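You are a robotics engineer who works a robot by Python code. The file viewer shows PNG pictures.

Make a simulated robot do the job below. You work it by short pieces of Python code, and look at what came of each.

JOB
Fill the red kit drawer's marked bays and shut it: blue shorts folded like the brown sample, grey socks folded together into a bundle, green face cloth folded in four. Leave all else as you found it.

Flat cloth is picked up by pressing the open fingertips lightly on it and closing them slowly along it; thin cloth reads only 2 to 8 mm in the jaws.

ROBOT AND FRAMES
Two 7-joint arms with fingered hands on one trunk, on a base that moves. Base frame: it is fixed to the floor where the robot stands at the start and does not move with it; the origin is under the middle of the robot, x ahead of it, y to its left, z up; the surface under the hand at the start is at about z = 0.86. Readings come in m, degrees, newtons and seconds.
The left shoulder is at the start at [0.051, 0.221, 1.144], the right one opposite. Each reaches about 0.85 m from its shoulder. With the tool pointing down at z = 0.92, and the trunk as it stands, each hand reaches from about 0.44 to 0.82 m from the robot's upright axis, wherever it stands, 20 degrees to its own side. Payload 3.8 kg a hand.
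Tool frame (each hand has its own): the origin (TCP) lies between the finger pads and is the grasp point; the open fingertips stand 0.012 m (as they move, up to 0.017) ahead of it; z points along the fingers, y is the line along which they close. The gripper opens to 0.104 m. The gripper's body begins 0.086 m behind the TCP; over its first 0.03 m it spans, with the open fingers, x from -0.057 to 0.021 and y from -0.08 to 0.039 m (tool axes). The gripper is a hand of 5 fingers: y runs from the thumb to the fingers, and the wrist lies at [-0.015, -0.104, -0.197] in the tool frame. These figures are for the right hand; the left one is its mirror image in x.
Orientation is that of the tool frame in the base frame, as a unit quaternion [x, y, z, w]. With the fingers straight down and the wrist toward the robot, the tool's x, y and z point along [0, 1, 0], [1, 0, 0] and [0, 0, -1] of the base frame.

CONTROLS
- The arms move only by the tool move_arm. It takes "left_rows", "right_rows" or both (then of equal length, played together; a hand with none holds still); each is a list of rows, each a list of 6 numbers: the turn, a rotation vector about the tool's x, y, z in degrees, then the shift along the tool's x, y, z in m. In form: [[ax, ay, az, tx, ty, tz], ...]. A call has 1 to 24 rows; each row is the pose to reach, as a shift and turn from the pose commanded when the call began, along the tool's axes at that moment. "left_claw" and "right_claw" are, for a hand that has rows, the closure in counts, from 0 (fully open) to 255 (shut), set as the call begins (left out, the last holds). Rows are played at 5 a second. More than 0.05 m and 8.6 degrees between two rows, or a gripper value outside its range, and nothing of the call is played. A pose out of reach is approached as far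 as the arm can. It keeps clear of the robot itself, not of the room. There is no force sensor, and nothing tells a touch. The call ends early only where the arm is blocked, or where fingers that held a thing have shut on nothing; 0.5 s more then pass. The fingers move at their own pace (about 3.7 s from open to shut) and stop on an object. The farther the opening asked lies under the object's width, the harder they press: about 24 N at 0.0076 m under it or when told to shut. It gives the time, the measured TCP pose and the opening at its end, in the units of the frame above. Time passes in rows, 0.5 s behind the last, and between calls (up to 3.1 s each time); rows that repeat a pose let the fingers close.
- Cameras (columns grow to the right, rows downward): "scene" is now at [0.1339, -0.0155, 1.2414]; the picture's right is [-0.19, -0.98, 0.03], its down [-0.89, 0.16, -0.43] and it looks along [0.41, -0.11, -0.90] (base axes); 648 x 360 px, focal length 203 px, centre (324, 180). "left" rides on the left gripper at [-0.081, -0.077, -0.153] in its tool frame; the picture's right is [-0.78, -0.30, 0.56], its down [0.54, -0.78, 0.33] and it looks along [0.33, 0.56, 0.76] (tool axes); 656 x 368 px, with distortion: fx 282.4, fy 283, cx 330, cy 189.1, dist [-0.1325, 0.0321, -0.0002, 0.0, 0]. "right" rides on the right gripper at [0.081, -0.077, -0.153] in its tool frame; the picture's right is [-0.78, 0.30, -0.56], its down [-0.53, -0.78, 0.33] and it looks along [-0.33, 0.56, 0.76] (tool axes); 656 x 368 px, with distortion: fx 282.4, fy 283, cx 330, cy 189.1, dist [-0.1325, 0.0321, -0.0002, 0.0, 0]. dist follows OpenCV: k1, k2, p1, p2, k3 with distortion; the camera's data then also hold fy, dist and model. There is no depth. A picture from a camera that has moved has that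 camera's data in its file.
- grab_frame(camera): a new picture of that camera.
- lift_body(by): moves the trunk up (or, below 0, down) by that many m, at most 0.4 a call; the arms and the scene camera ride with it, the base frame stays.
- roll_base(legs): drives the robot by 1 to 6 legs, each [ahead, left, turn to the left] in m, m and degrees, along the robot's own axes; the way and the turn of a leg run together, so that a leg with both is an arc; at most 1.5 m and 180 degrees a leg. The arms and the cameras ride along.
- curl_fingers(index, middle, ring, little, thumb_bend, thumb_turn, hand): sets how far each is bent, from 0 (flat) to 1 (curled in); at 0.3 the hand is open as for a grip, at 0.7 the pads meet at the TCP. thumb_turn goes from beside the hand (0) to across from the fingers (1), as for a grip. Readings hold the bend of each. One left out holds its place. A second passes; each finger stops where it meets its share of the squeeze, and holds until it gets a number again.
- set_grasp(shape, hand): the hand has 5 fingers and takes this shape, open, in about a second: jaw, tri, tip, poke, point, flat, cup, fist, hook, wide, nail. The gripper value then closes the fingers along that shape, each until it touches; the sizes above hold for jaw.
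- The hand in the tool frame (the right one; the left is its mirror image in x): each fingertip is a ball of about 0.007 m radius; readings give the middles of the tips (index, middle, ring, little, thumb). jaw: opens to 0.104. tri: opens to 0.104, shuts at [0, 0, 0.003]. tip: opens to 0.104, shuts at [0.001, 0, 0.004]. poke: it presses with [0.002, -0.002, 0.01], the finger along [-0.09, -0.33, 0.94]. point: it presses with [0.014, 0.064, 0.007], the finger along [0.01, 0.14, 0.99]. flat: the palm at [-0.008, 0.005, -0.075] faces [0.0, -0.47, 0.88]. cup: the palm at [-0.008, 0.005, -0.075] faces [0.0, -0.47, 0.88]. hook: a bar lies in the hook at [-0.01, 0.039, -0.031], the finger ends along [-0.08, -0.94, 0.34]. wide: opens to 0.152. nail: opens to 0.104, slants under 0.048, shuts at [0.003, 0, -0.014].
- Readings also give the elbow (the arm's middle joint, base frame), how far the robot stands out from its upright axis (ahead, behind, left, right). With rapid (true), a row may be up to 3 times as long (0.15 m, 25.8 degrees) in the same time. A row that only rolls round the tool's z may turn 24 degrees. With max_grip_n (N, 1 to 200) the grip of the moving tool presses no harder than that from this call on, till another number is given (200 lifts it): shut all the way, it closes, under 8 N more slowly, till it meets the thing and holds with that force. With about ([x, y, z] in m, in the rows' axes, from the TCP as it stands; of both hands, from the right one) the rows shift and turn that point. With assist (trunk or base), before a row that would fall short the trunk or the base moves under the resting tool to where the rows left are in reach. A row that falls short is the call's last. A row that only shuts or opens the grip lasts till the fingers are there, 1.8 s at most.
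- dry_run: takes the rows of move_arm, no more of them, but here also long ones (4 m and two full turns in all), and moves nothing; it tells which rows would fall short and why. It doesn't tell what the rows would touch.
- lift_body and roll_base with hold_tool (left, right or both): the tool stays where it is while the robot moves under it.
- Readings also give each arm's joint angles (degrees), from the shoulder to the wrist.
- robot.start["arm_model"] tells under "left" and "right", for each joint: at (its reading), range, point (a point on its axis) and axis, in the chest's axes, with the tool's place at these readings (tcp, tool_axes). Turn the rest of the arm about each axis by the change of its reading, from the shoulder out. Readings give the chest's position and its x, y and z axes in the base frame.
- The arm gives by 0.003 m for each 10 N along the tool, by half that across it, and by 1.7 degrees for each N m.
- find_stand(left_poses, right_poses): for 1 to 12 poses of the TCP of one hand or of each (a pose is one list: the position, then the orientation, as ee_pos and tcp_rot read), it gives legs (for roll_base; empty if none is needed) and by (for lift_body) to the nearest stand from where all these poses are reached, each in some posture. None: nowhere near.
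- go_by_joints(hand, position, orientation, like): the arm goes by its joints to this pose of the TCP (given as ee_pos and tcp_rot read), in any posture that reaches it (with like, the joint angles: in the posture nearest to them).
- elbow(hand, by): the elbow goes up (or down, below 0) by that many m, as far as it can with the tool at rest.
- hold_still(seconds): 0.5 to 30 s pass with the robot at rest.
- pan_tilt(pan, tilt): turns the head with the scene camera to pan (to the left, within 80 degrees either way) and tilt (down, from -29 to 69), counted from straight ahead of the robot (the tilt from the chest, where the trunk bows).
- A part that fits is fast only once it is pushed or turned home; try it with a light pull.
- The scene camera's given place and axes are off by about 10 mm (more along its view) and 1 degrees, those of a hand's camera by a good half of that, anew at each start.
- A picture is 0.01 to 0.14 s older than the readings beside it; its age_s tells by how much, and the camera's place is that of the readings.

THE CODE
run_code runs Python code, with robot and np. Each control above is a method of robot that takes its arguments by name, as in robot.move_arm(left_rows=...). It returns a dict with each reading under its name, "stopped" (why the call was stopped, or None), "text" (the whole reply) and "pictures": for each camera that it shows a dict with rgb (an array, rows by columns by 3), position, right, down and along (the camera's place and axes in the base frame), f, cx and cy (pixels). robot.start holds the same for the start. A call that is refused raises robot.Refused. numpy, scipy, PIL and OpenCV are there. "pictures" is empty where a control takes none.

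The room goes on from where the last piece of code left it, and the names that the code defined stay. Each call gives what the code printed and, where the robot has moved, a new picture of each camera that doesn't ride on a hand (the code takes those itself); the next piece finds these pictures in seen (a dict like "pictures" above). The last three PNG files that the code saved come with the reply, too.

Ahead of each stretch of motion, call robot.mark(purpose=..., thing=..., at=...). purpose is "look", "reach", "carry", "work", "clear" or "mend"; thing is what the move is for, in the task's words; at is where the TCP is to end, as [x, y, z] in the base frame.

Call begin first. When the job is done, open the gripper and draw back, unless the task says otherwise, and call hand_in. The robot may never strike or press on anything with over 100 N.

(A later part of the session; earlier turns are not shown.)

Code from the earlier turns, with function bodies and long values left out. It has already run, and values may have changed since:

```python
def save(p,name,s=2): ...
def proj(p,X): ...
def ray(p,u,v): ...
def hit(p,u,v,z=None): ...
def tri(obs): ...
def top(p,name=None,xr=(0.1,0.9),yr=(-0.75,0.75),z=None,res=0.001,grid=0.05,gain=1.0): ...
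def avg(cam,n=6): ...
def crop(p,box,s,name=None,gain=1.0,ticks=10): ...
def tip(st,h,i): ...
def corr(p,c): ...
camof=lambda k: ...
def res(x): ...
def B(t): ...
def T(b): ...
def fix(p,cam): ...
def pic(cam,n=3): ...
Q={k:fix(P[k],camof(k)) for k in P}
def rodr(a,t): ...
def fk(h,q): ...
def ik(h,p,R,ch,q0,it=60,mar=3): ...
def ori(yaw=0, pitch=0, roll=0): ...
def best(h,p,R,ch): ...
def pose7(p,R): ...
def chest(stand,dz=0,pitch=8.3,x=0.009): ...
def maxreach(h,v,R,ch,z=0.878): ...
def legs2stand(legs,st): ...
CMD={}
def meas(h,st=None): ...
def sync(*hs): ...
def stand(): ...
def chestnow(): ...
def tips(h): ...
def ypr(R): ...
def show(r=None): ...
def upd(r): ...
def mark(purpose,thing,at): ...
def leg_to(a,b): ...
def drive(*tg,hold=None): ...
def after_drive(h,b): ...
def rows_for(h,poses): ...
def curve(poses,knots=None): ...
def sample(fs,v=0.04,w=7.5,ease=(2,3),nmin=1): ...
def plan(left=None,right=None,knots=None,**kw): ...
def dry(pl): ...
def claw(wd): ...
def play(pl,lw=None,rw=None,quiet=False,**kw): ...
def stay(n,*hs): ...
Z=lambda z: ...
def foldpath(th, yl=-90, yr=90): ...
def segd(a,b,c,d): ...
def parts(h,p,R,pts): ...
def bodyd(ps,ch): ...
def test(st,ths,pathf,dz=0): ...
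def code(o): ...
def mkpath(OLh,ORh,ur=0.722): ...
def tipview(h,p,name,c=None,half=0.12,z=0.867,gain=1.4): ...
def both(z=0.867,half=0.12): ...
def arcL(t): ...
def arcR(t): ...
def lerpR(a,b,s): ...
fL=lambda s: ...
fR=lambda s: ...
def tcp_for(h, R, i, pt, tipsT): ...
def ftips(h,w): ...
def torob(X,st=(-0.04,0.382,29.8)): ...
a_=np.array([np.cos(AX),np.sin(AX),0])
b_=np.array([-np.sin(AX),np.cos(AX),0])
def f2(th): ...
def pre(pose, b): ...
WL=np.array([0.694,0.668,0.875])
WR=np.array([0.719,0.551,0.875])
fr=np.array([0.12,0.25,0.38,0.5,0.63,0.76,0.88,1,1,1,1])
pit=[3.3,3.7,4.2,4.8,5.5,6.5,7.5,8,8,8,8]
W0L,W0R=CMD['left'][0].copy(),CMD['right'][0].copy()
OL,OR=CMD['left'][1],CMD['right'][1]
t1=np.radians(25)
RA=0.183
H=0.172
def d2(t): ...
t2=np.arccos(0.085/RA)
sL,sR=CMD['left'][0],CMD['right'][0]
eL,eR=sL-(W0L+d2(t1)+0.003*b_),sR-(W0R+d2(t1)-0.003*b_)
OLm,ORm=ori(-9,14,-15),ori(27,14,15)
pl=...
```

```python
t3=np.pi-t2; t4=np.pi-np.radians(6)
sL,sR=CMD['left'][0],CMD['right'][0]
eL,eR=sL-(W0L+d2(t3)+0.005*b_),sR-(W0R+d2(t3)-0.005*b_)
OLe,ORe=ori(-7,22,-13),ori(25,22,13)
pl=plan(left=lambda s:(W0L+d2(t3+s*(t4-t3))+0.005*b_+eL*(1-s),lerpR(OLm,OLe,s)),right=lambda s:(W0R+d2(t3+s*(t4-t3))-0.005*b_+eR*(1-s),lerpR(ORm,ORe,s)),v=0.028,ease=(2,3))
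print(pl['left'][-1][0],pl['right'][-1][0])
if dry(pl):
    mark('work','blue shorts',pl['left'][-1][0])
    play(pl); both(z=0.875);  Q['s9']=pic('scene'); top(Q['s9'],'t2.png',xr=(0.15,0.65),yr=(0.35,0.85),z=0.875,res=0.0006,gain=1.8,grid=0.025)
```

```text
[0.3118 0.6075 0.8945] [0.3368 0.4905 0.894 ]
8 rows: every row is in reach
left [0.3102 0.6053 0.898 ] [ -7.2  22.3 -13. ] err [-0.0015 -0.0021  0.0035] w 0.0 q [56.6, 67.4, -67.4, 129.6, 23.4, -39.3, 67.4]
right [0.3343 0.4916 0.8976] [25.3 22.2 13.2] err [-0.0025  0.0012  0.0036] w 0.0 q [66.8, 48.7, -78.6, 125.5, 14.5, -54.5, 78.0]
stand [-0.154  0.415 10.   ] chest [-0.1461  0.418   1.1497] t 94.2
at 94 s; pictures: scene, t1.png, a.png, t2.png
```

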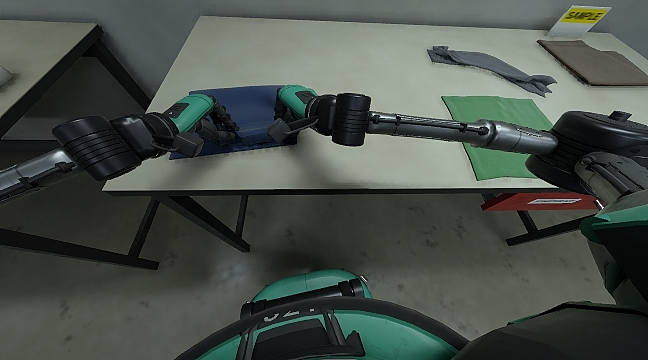

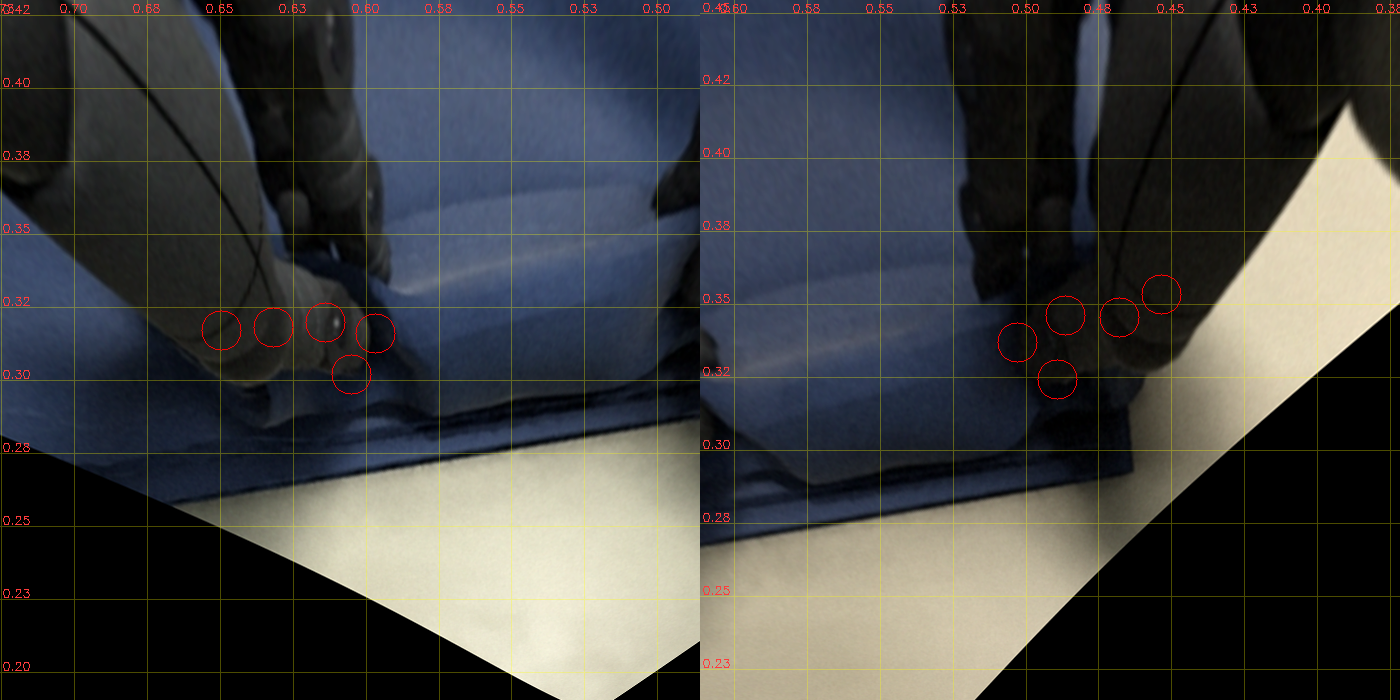

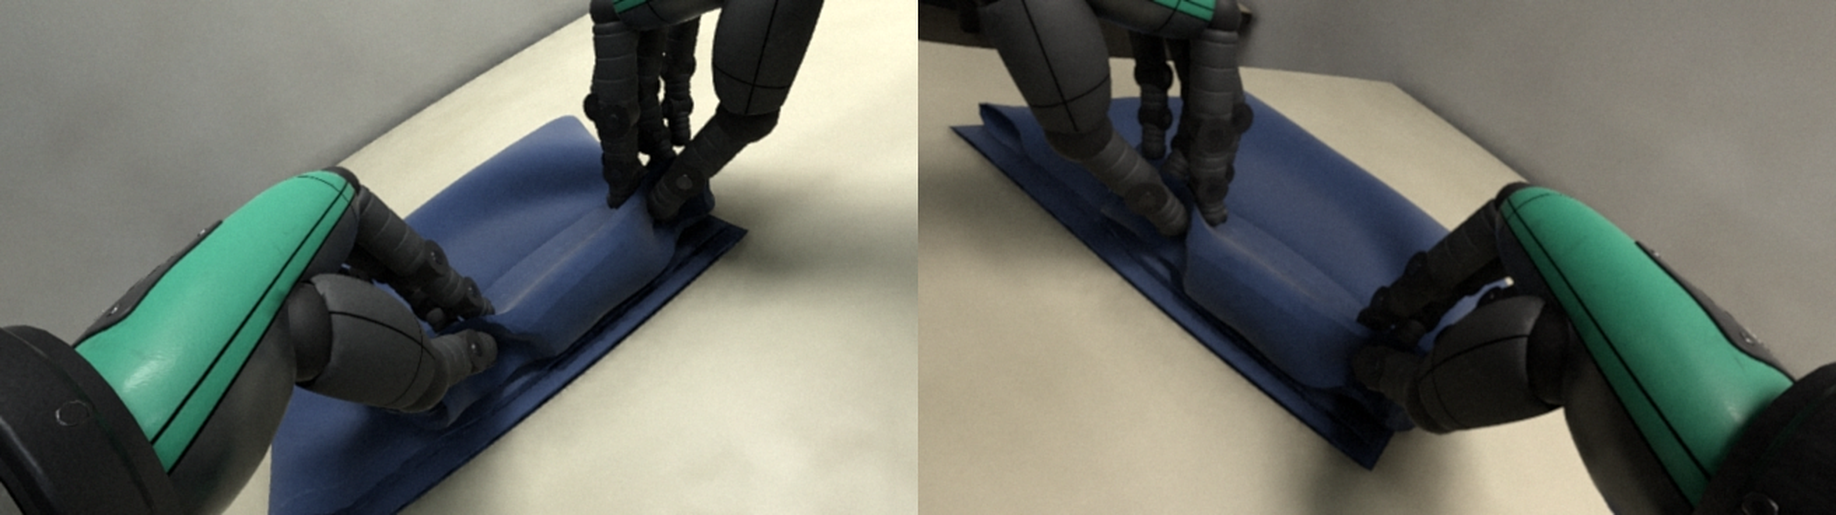

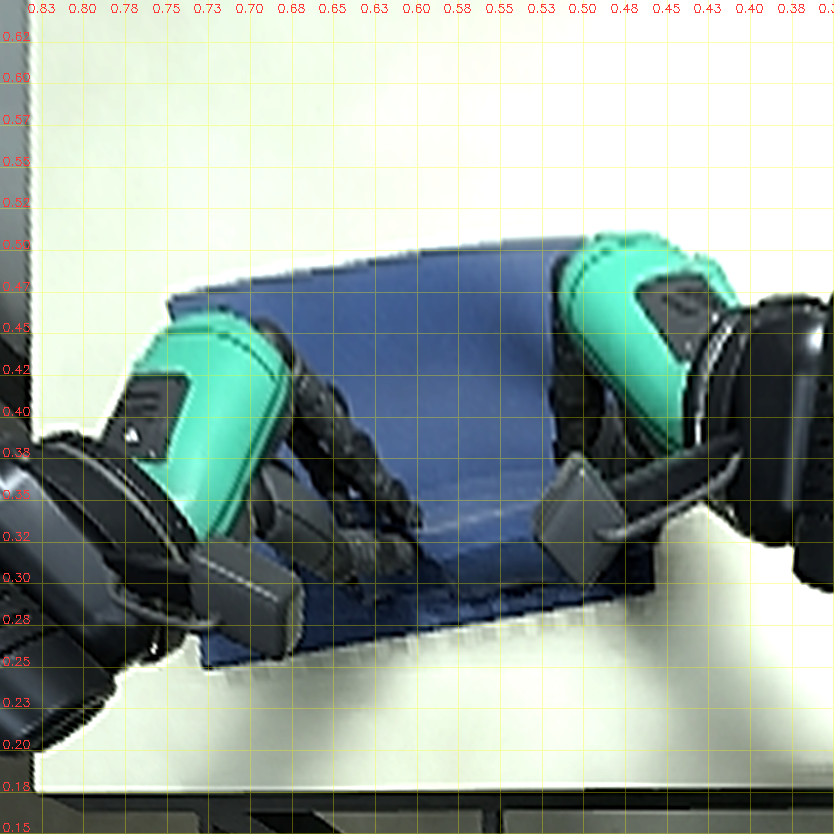

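```python
pL,pR=CMD['left'][0],CMD['right'][0]
off=[(-0.003,0.005),(-0.007,0.007),(-0.011,0.008),(-0.016,0.009),(-0.022,0.011),(-0.029,0.015),(-0.035,0.025),(-0.038,0.043),(-0.038,0.066),(-0.034,0.09),(-0.028,0.11),(-0.024,0.122),(-0.022,0.126)]
pl={'left':[(pL+a_*d+Z(z)+b_*0.06*max(0,(z-0.025)/0.1)**1.5,lerpR(OLe,ori(-5,10,-5),max(0,(z-0.015)/0.111))) for d,z in off],
    'right':[(pR+a_*d+Z(z)-b_*0.10*max(0,(z-0.025)/0.1)**1.5,lerpR(ORe,ori(35,10,5),max(0,(z-0.015)/0.111))) for d,z in off]}
if dry(pl):
    mark('clear','blue shorts',pl['left'][-1][0])
    play(pl,lw=0.05,rw=0.05); l,r=both(z=0.875);  Q['s9']=pic('scene'); top(Q['s9'],'t2.png',xr=(0.15,0.65),yr=(0.35,0.85),z=0.875,res=0.0006,gain=1.8,grid=0.025)
```

```text
13 rows: every row is in reach
left [0.2793 0.6643 1.0207] [-5.1 10.2 -5.2] err [-0.0012  0.0001  0.0002] w 0.0502 q [74.9, 73.0, -55.1, 133.4, 63.8, -66.1, 47.9]
right [0.3297 0.3876 1.0208] [35.1  9.9  5. ] err [-0.0012  0.0008  0.0008] w 0.0496 q [87.2, 65.3, -68.3, 129.9, 66.8, -62.6, 44.2]
stand [-0.154  0.415 10.   ] chest [-0.145   0.4183  1.1492] t 97.9
at 98 s; pictures: scene, t1.png, a.png, t2.png
```

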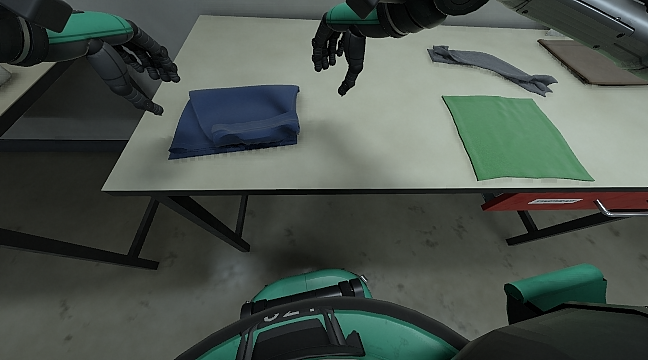

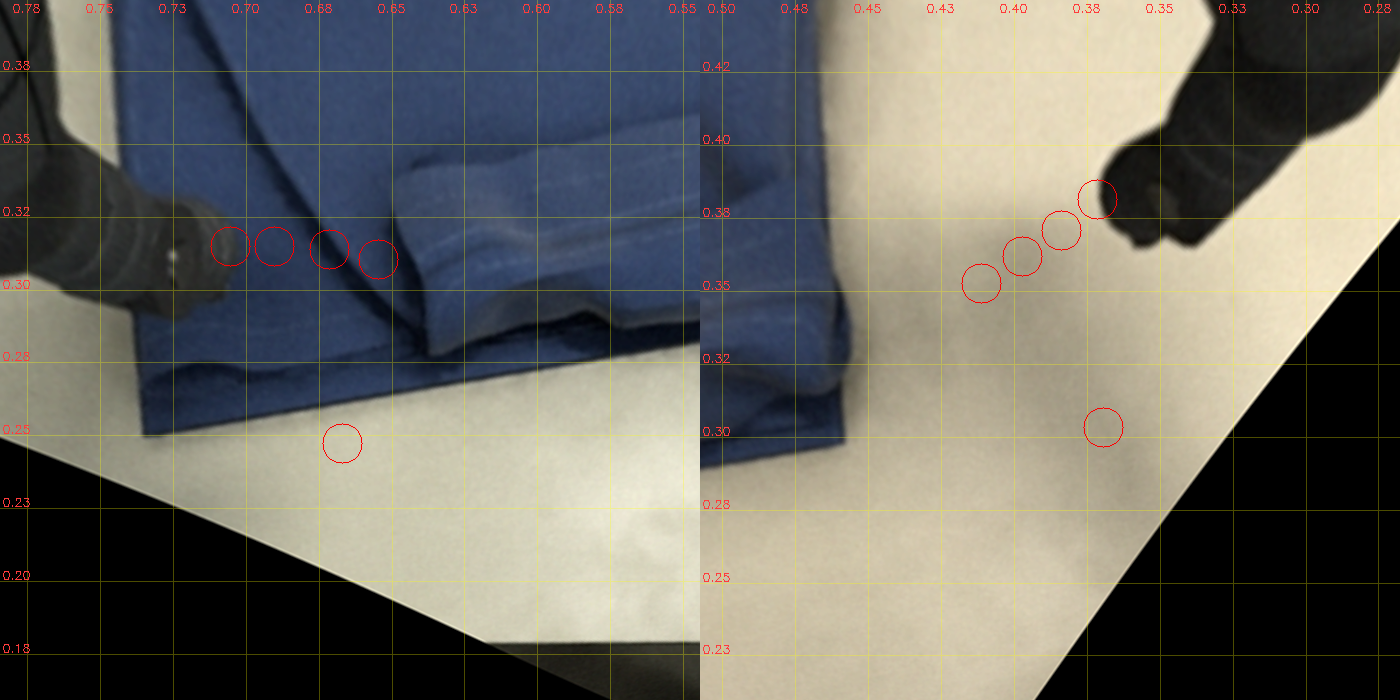

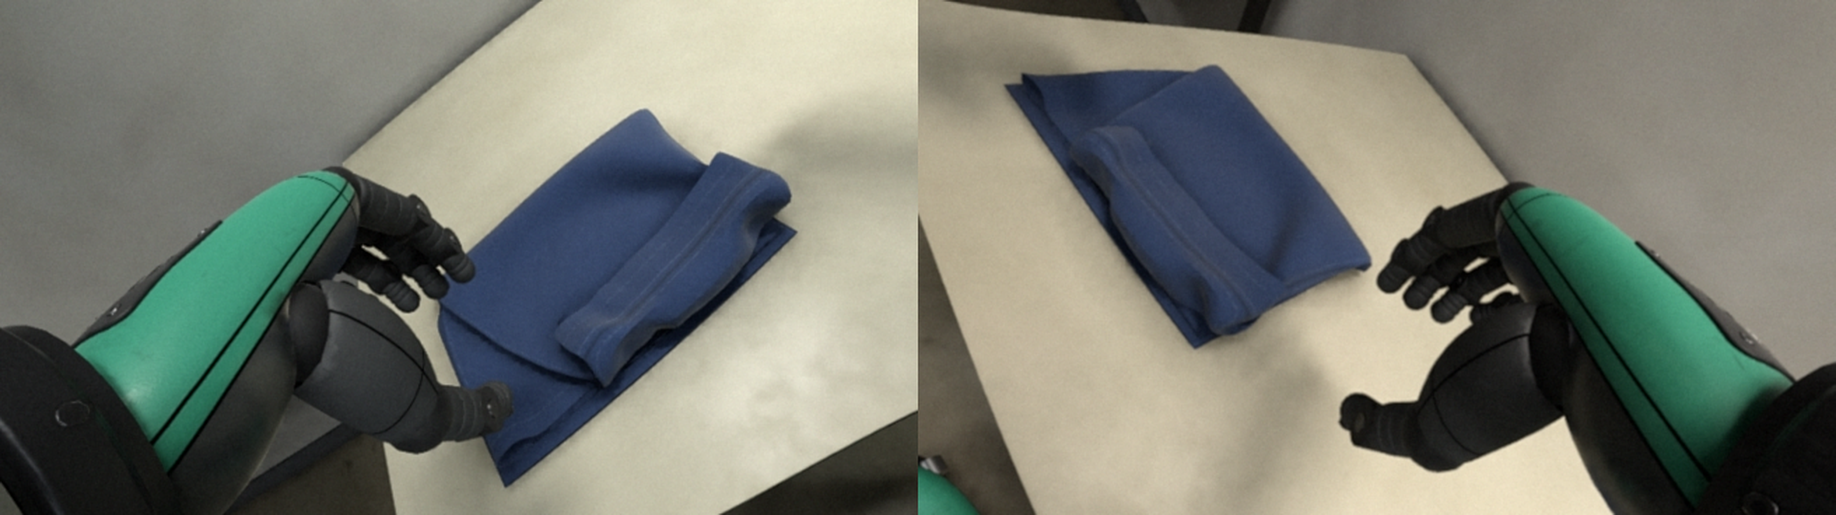

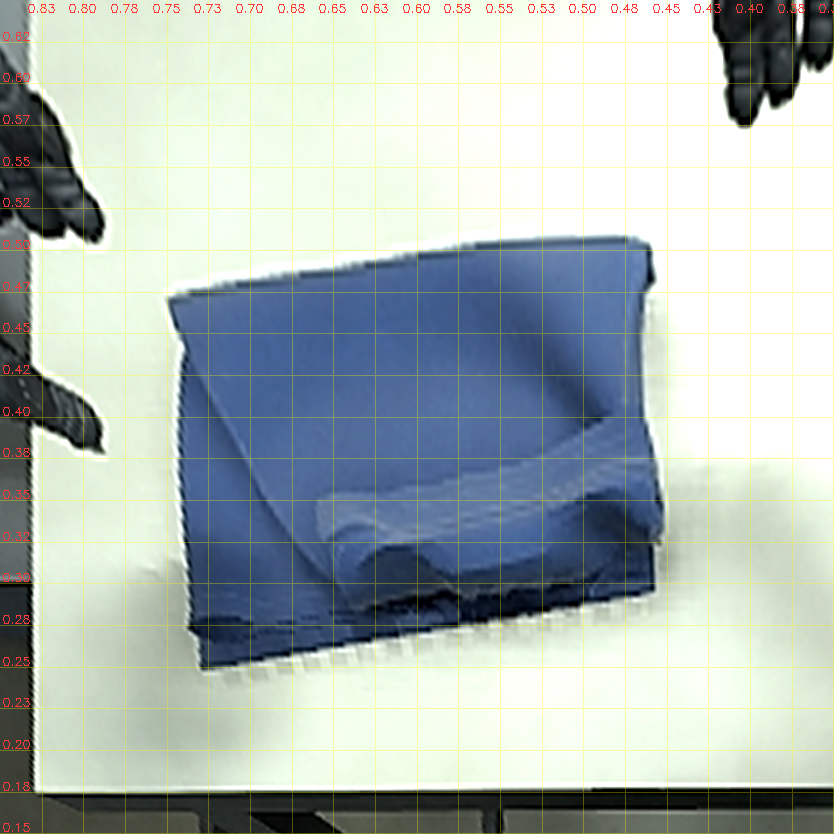

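```python
ORd=ori(18,-12,0); OLp=ori(-65,0,0)
PRd=tcp_for('right',ORd,0,[0.350,0.568,0.895],ftips('right',0.06)); PLp=np.array([0.44,0.612,0.897]); print(PRd)
pl=plan(left=[(PLp+[-0.03,0.02,0.05],OLp),(PLp,OLp)],right=[(PRd+[0,-0.02,0.05],ORd),(PRd,ORd)],knots=[0,0.7,1],v=0.04)
ok=dry({'left':pl['left']+[(PLp+Z(-0.018),OLp)]*3,'right':pl['right']+[(PRd+Z(-0.018),ORd),(PRd+Z(-0.018)-a_*0.06,ORd),(PRd+Z(-0.02)-a_*0.13,ORd)]})
if ok:
    mark('work','blue shorts',PRd-a_*0.125+Z(-0.018))
    play(pl,lw=0.04,rw=0.06); print(tips('left'),tips('right')); both(z=0.883);
```

```text
[0.3178 0.5512 0.9067]
15 rows: every row is in reach
left [0.4394 0.6119 0.8979] [-64.8   0.    0.1] err [-0.0006 -0.0001  0.0009] w 0.0397 q [78.8, 27.9, -63.1, 63.4, 93.2, -71.1, -47.6]
right [0.3178 0.5523 0.9068] [ 18.2 -11.7  -0. ] err [0.     0.0011 0.0001] w 0.0584 q [88.7, 18.3, -83.3, 97.2, 57.6, -85.9, 69.6]
stand [-0.154  0.415 10.   ] chest [-0.1448  0.4183  1.1493] t 100.7
[[0.4465 0.5847 0.8934]
 [0.4606 0.5927 0.8944]
 [0.4769 0.5983 0.8975]
 [0.4897 0.6026 0.9099]
 [0.4267 0.6372 0.8943]] [[0.3489 0.5686 0.8956]
 [0.3548 0.5523 0.8955]
 [0.3609 0.5379 0.8995]
 [0.3702 0.5257 0.9109]
 [0.2821 0.5404 0.9122]]
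at 101 s; pictures: scene, t1.png, a.png
```

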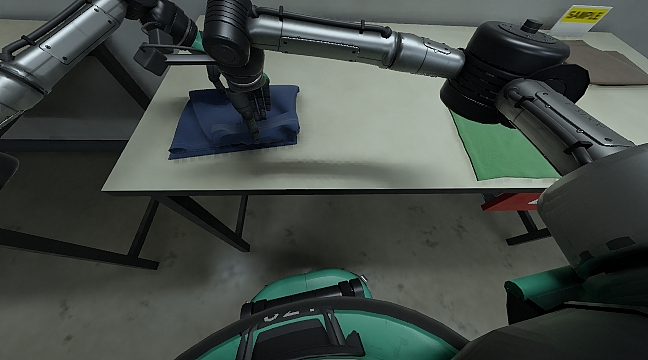

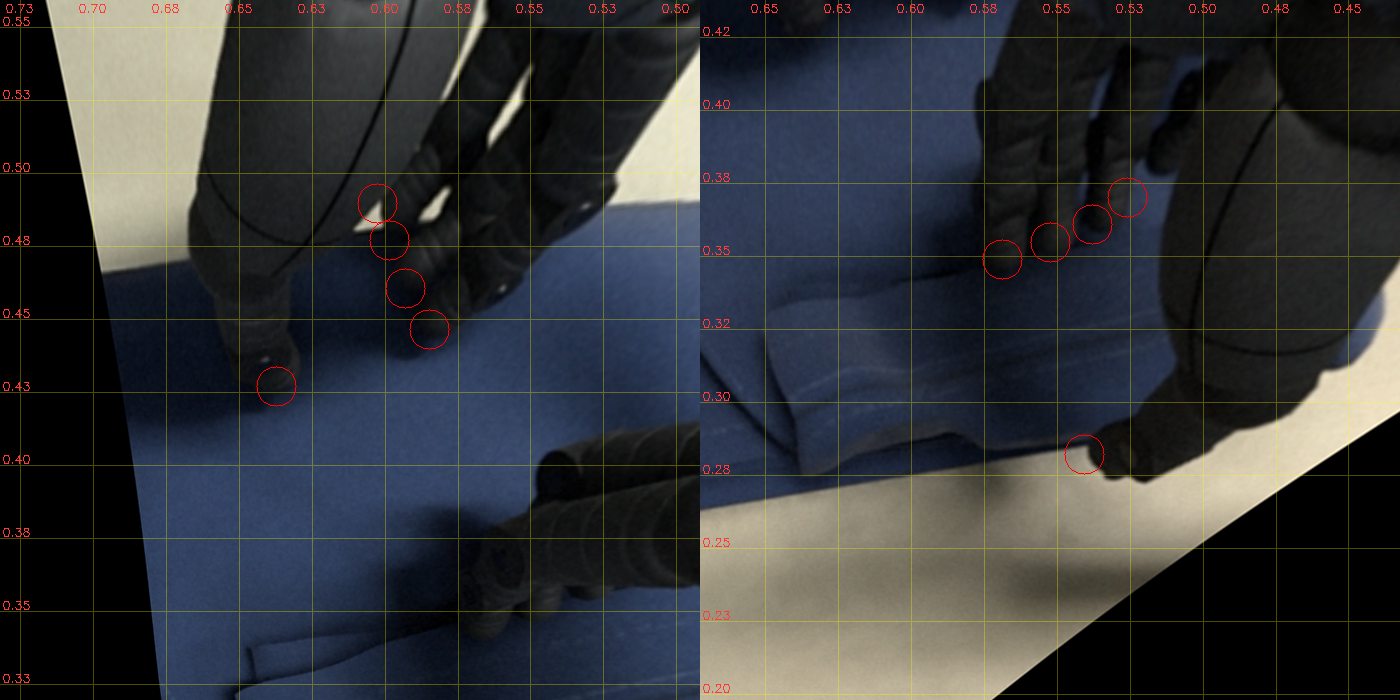

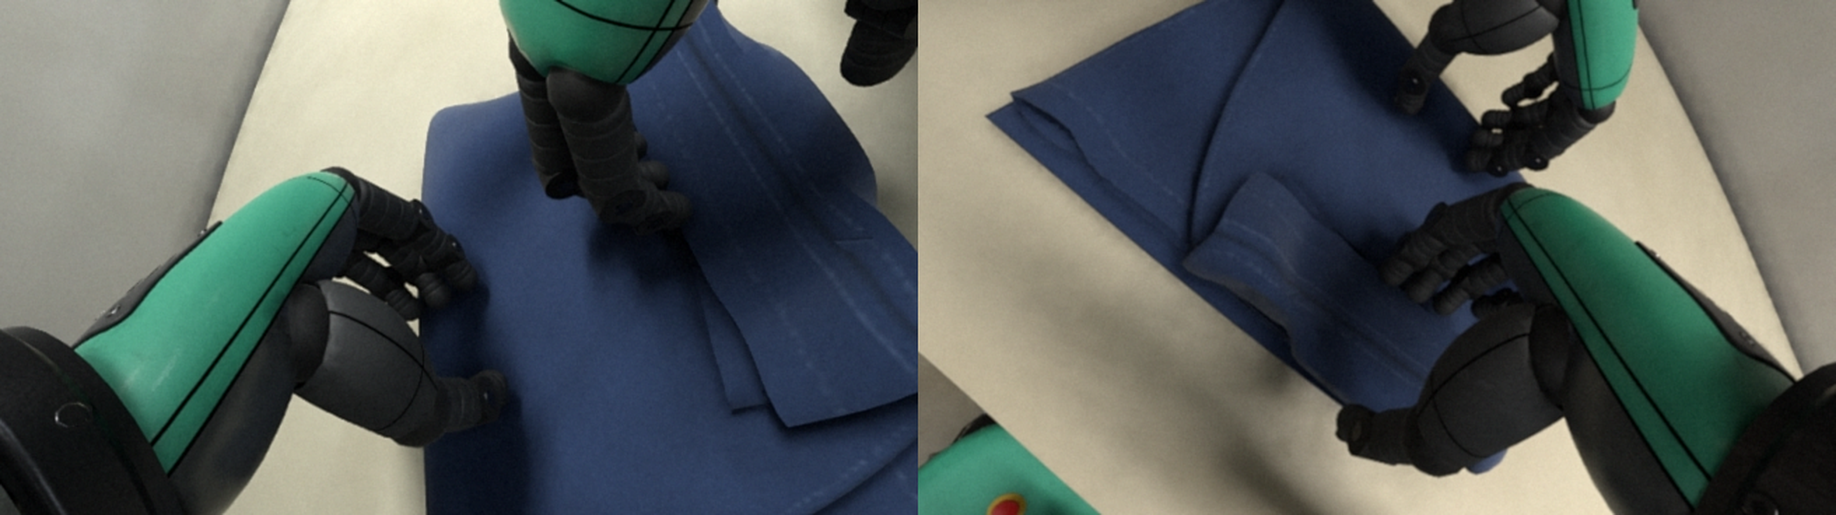

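```python
PLp=CMD['left'][0]+Z(-0.017)-a_*0.005; PRd=CMD['right'][0]+Z(-0.016)-a_*0.009
play(plan(left=[(PLp,OLp)],right=[(PRd,ORd)],v=0.008,ease=(1,2))); print(tips('left')[:,2],tips('right')[:,2])
```

```text
left [0.435  0.6112 0.883 ] [-64.7   0.1   0.3] err [-0.0001 -0.      0.003 ] w 0.0398 q [77.8, 29.0, -64.9, 64.8, 93.9, -68.6, -47.8]
right [0.3091 0.5507 0.8924] [ 18.2 -11.4  -0.1] err [0.0002 0.0009 0.0017] w 0.0589 q [87.2, 19.0, -84.4, 99.2, 55.6, -85.2, 71.4]
stand [-0.154  0.415  9.9  ] chest [-0.1456  0.4181  1.1497] t 101.7
[0.8785 0.8799 0.8832 0.8952 0.8793] [0.8811 0.8802 0.8853 0.8968 0.8976]
at 102 s; pictures: scene
```

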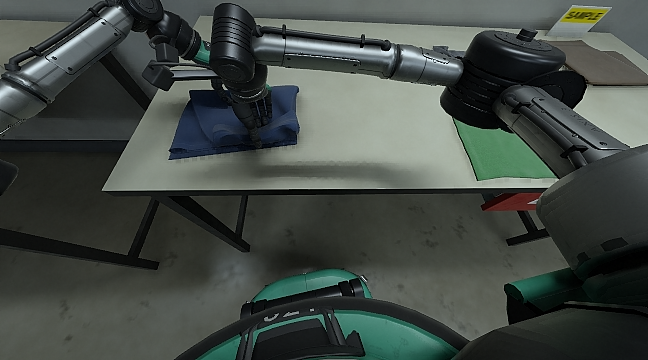

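```python
pl=plan(left=None,right=[(PRd-a_*0.055+Z(0.0005),ORd),(PRd-a_*0.118+Z(-0.002),ORd)],v=0.012,ease=(2,1))
if dry(pl): play(pl); both(z=0.875)
```

```text
11 rows: every row is in reach
left [0.4351 0.6112 0.883 ] [-64.7   0.1   0.3] err [ 0.    -0.     0.003] w 0.0414 q [77.9, 29.0, -64.9, 64.9, 93.9, -68.7, -47.7]
right [0.1915 0.5317 0.8887] [ 18.2 -11.6   0. ] err [-0.0008  0.0003 -0.    ] w 0.0597 q [85.6, 20.9, -87.1, 121.1, 53.4, -94.7, 89.0]
stand [-0.154  0.415 10.   ] chest [-0.1453  0.4183  1.1491] t 104.4
at 105 s; pictures: scene, t1.png, a.png
```

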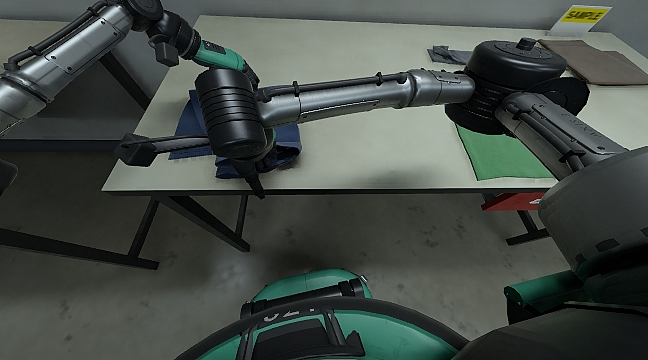

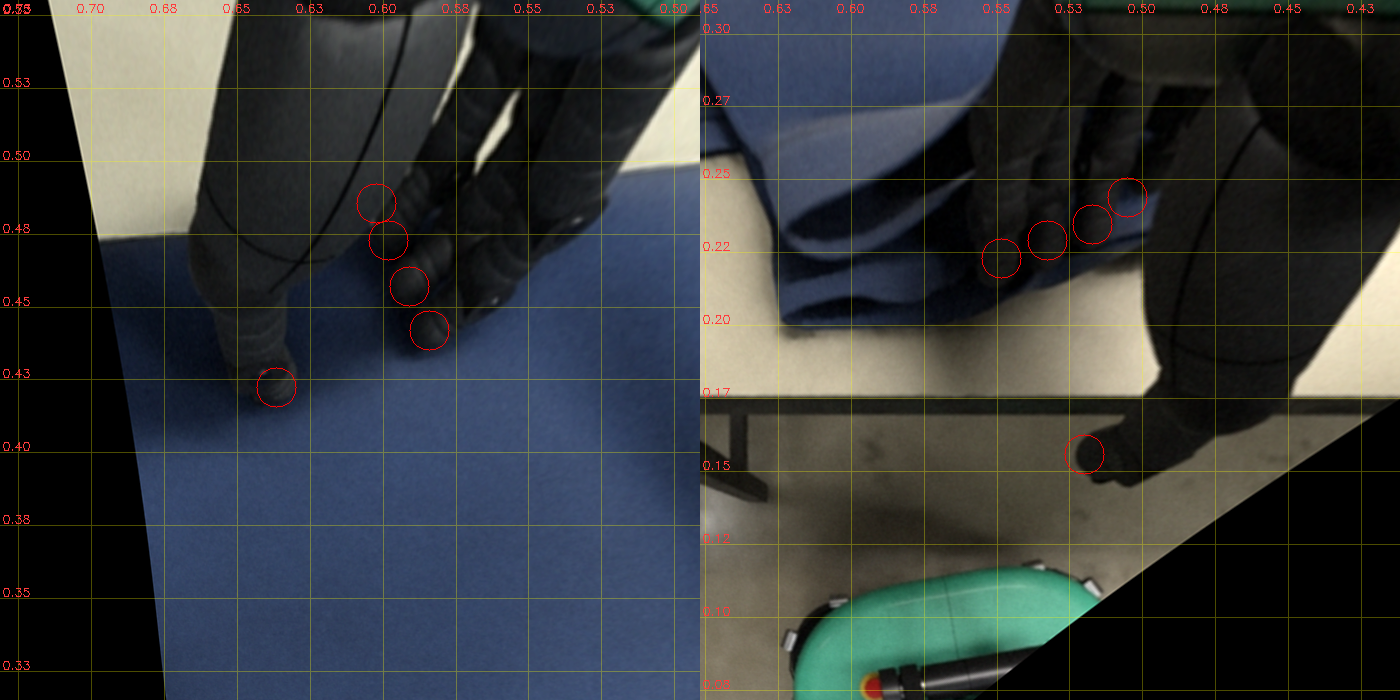

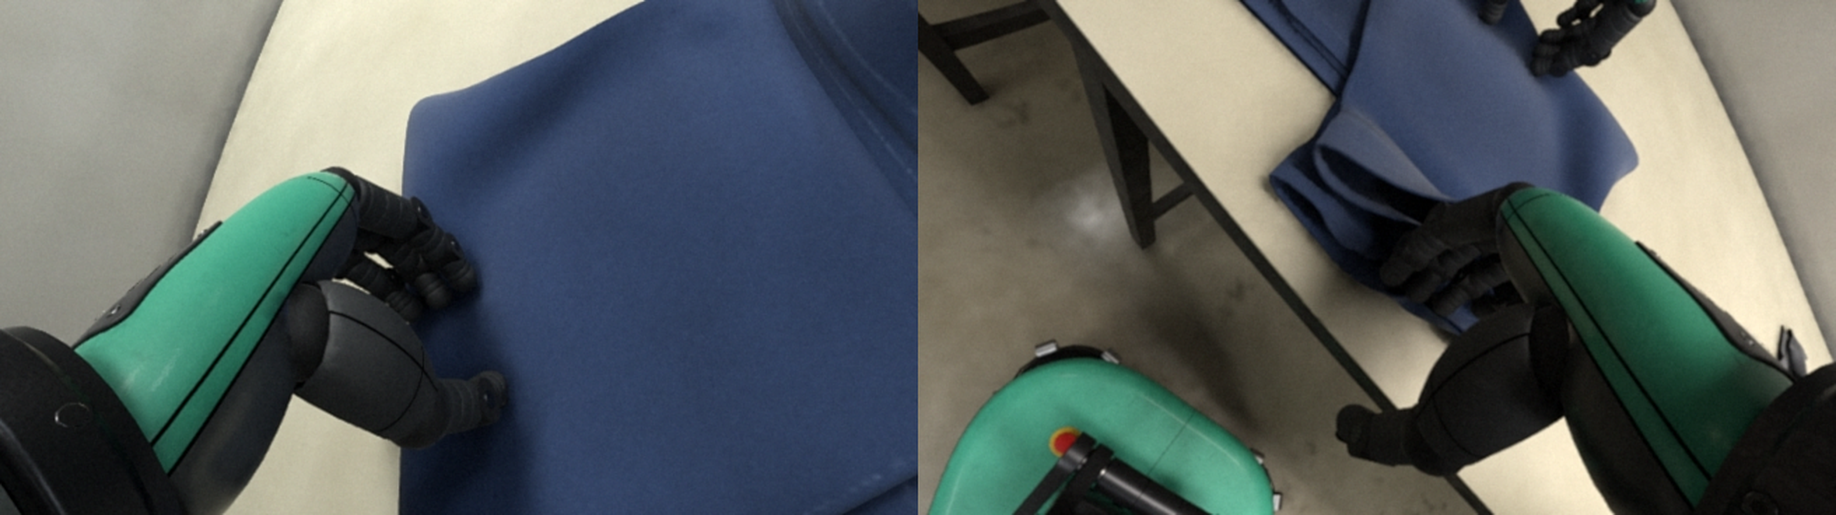

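```python
Sd=(-0.08,0.05,25)
for yw in (55,63):
    print(best('right',[0.675,-0.185,0.876],ori(yw),chest(Sd))[1],np.degrees(best('right',[0.675,-0.185,0.876],ori(yw),chest(Sd))[0]).round())
hr=pre((np.array([0.62,-0.20,0.98]),ori(60)),Sd); print(hr[0])
pL,pR=CMD['left'][0],CMD['right'][0]
wl=[(pL+Z(0.002),OLp),(pL+Z(0.04),OLp),(pL+[-0.04,0.04,0.11],ori(-45)),(np.array([0.27,0.72,1.02]),ori(-10))]
wr=[(pR-a_*0.03+Z(0.003),ORd),(pR-a_*0.04+Z(0.05),ORd),(np.array([0.26,0.36,1.0]),ori(30,-4,0)),hr]
pl=plan(left=wl,right=wr,knots=[0,0.15,0.27,0.6,1],v=0.045,ease=(3,3))
if dry(pl):
    mark('clear','blue shorts',hr[0])
    play(pl,rw=0.07); l,r=both(z=0.875);  Q['s9']=pic('scene'); top(Q['s9'],'t2.png',xr=(0.15,0.65),yr=(0.35,0.85),z=0.878,res=0.0006,gain=1.8,grid=0.025)
```

```text
0.00019477177163935516 [ 61.  54. -25.  45.  81. -75. -56.]
7.645542372819608e-05 [ 69.  50. -28.  34.  82. -79. -68.]
[ 0.4578 -0.008   0.98  ]
18 rows: every row is in reach
left [0.2689 0.7198 1.0204] [-10.2   0.4  -0.1] err [-0.0011 -0.0002  0.0004] w 0.0398 q [81.1, 75.3, -58.1, 125.3, 77.2, -72.0, 29.9]
right [ 0.4569 -0.0068  0.9804] [45.   0.1 -0.1] err [-0.0009  0.0012  0.0004] w 0.069 q [83.7, 77.4, -65.3, 66.8, 110.3, -72.8, -49.0]
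stand [-0.154  0.415  9.9  ] chest [-0.1456  0.4181  1.15  ] t 109.0
at 109 s; pictures: scene, t1.png, a.png, t2.png
```

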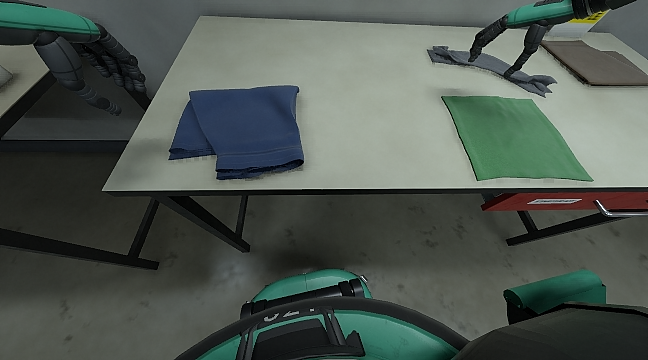

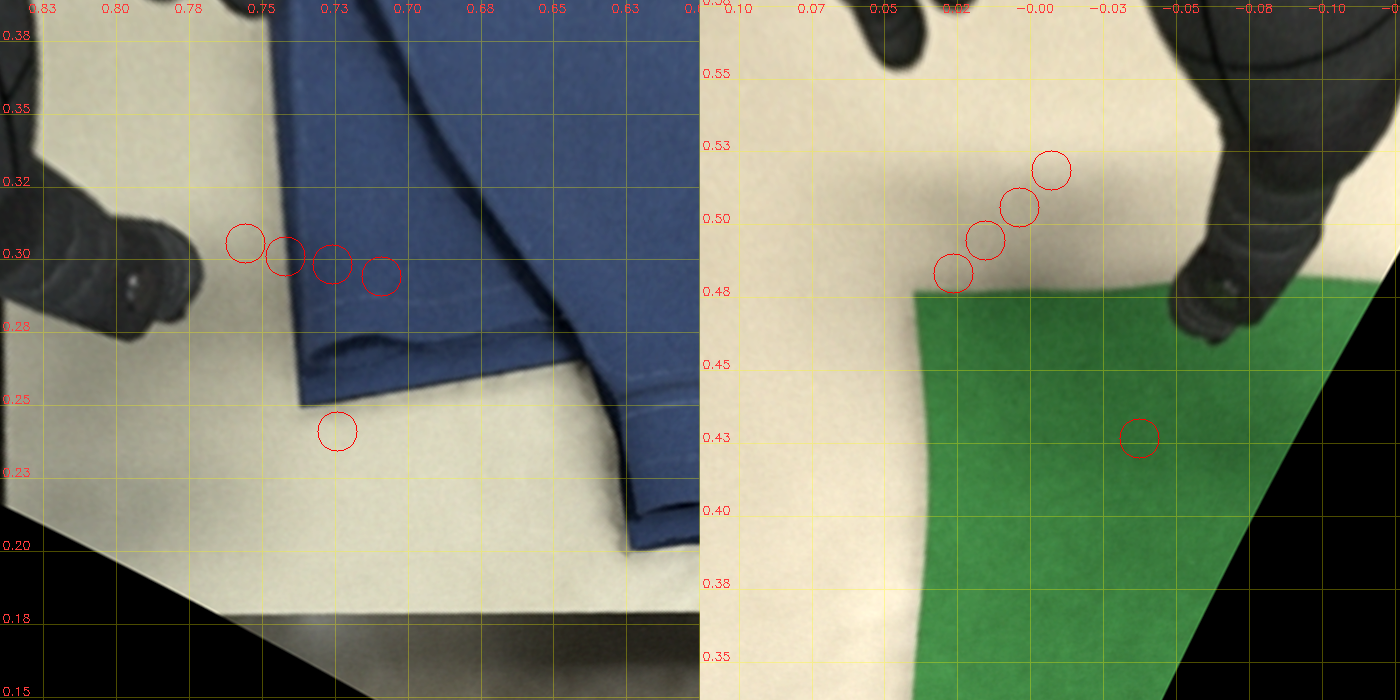

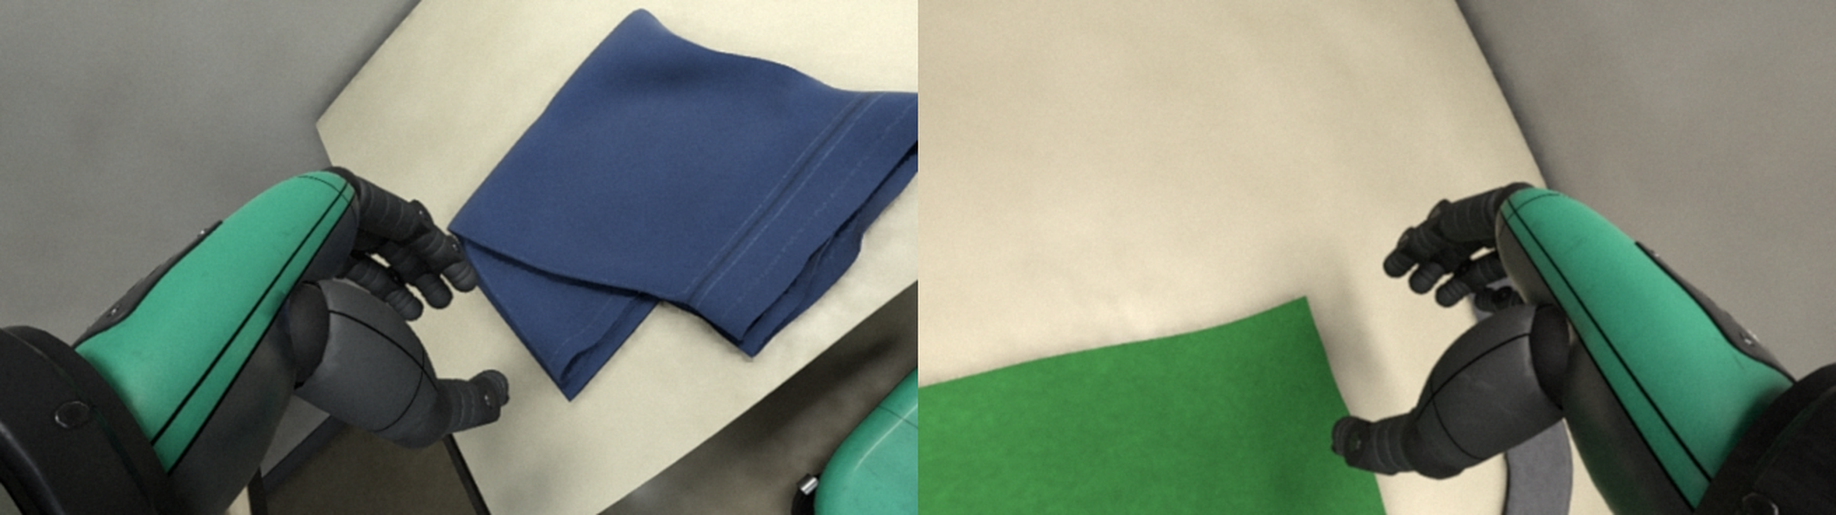

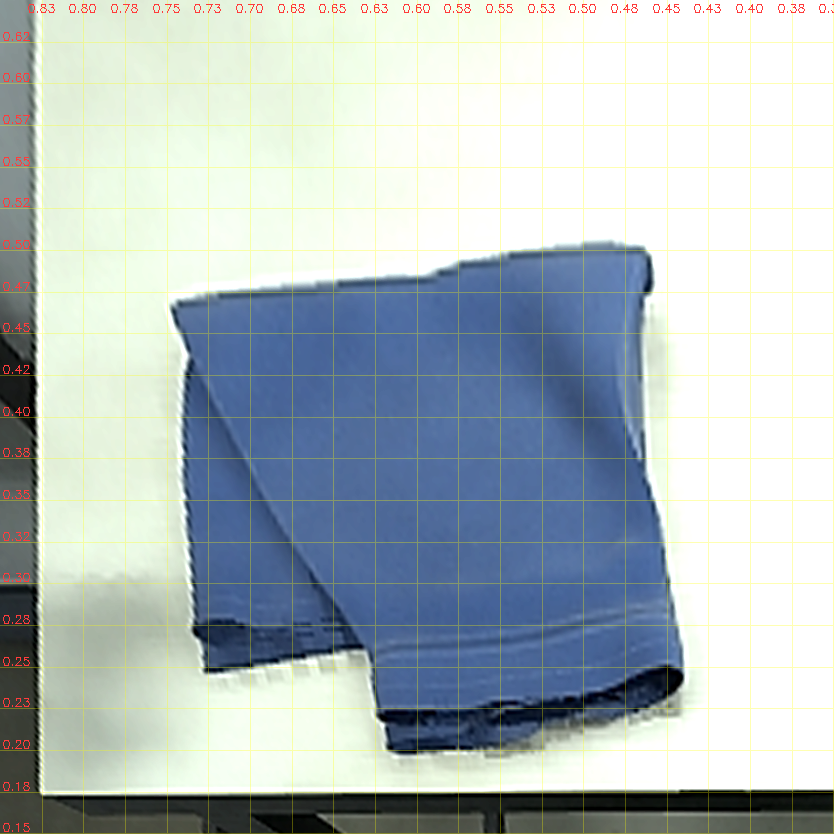

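```python
mark('reach','grey socks',[0.62,-0.20,0.98])
drive(Sd)
l,r=pic('left'),pic('right'); Q['s10']=pic('scene')
top(r,'t1.png',xr=(0.45,0.85),yr=(-0.4,0.1),z=0.872,res=0.0005,gain=1.6,grid=0.025)
top(Q['s10'],'t2.png',xr=(0.45,0.85),yr=(-0.4,0.1),z=0.872,res=0.0005,gain=1.6,grid=0.025);
```

```text
left [0.2503 0.453  1.0199] [ 5.3  0.4 -0.1] err [0. 0. 0.] w 0.0398 q [81.1, 75.3, -58.1, 125.2, 77.2, -72.1, 29.8]
right [ 0.6257 -0.197   0.9805] [60.4  0.1 -0.2] err [0. 0. 0.] w 0.069 q [83.7, 77.3, -65.3, 66.8, 110.2, -72.7, -49.0]
stand [-0.084  0.043 25.1  ] chest [-0.0684  0.0519  1.1497] t 112.0
at 112 s; pictures: scene, t1.png, t2.png
```

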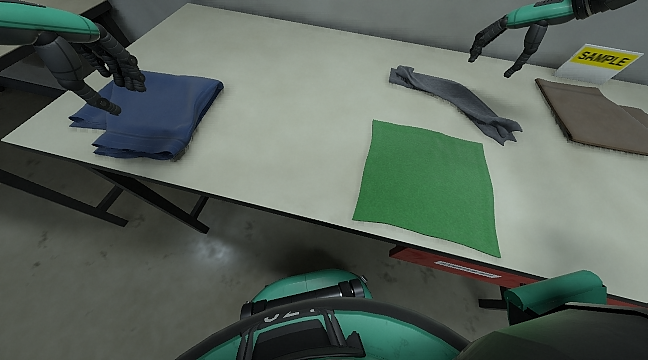

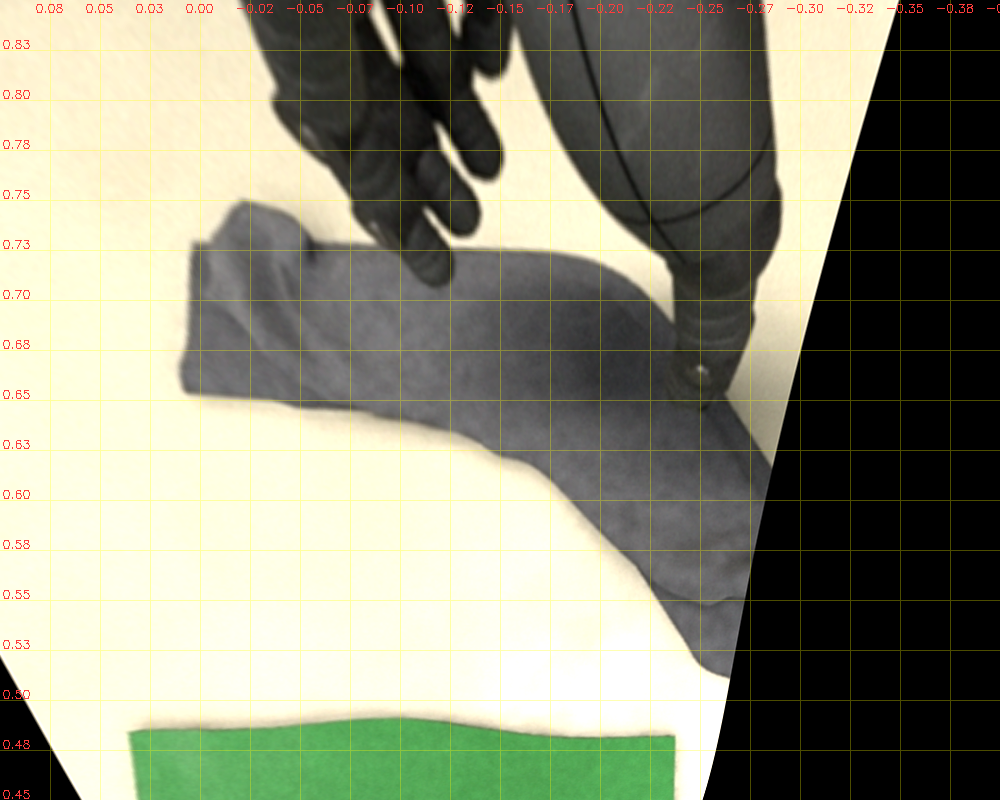

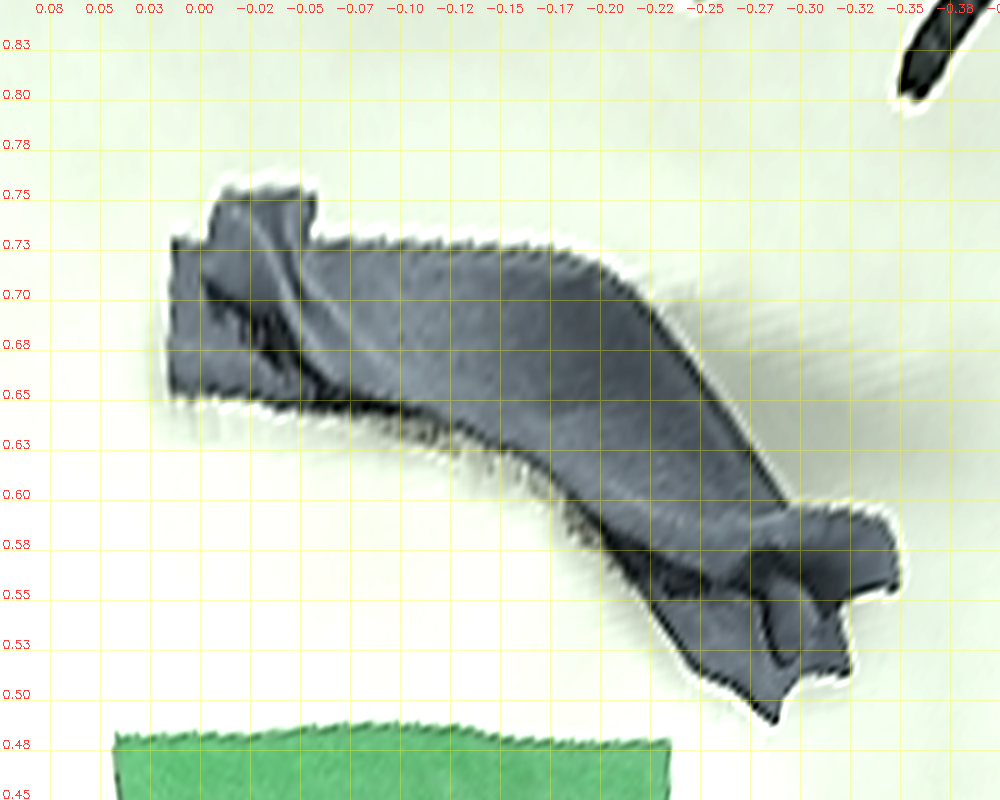

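```python
GS=np.array([0.664,-0.187,0.8745]); OS=ori(60,0.5,0)
pl=plan(right=[(GS+Z(0.03),OS),(GS,OS)],knots=[0,0.7,1],v=0.025,ease=(2,4))
if dry(pl):
    mark('reach','grey socks',GS)
    play(pl,rw=0.062); print(tips('right'))
    if meas('right')[0][2]-GS[2]>0.001:
        play(stay(12,'right'),rw=0); print(tips('right'))
    r=pic('right'); save(r,'a.png')
```

```text
7 rows: every row is in reach
left [0.2498 0.4519 1.0206] [ 5.3  0.4 -0.1] err [-0.0005 -0.0011  0.0007] w 0.0398 q [81.1, 75.3, -58.2, 125.2, 77.2, -72.1, 29.8]
right [ 0.664  -0.1878  0.8765] [59.9  0.8  0. ] err [-0.     -0.0008  0.002 ] w 0.0614 q [74.2, 65.6, -64.4, 49.8, 112.7, -65.0, -60.6]
stand [-0.083  0.043 25.1  ] chest [-0.0689  0.0506  1.1499] t 113.7
[[ 0.678  -0.1527  0.8732]
 [ 0.6926 -0.1603  0.8737]
 [ 0.7067 -0.1683  0.8777]
 [ 0.7211 -0.1748  0.8892]
 [ 0.6446 -0.2209  0.8733]]
left [0.25   0.4518 1.0206] [ 5.3  0.4 -0.1] err [-0.0004 -0.0013  0.0007] w 0.0398 q [81.1, 75.3, -58.1, 125.2, 77.2, -72.1, 29.8]
right [ 0.6644 -0.188   0.877 ] [59.9  0.9 -0.1] err [ 0.0004 -0.001   0.0025] w 0.0 q [74.3, 65.7, -64.4, 49.9, 112.7, -64.9, -60.6]
stand [-0.083  0.043 25.1  ] chest [-0.0687  0.0505  1.1498] t 119.0
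[[ 0.6615 -0.1809  0.8727]
 [ 0.6753 -0.1895  0.8724]
 [ 0.689  -0.2012  0.8759]
 [ 0.7021 -0.2082  0.8876]
 [ 0.6588 -0.1998  0.8736]]
at 119 s; pictures: scene, a.png
```

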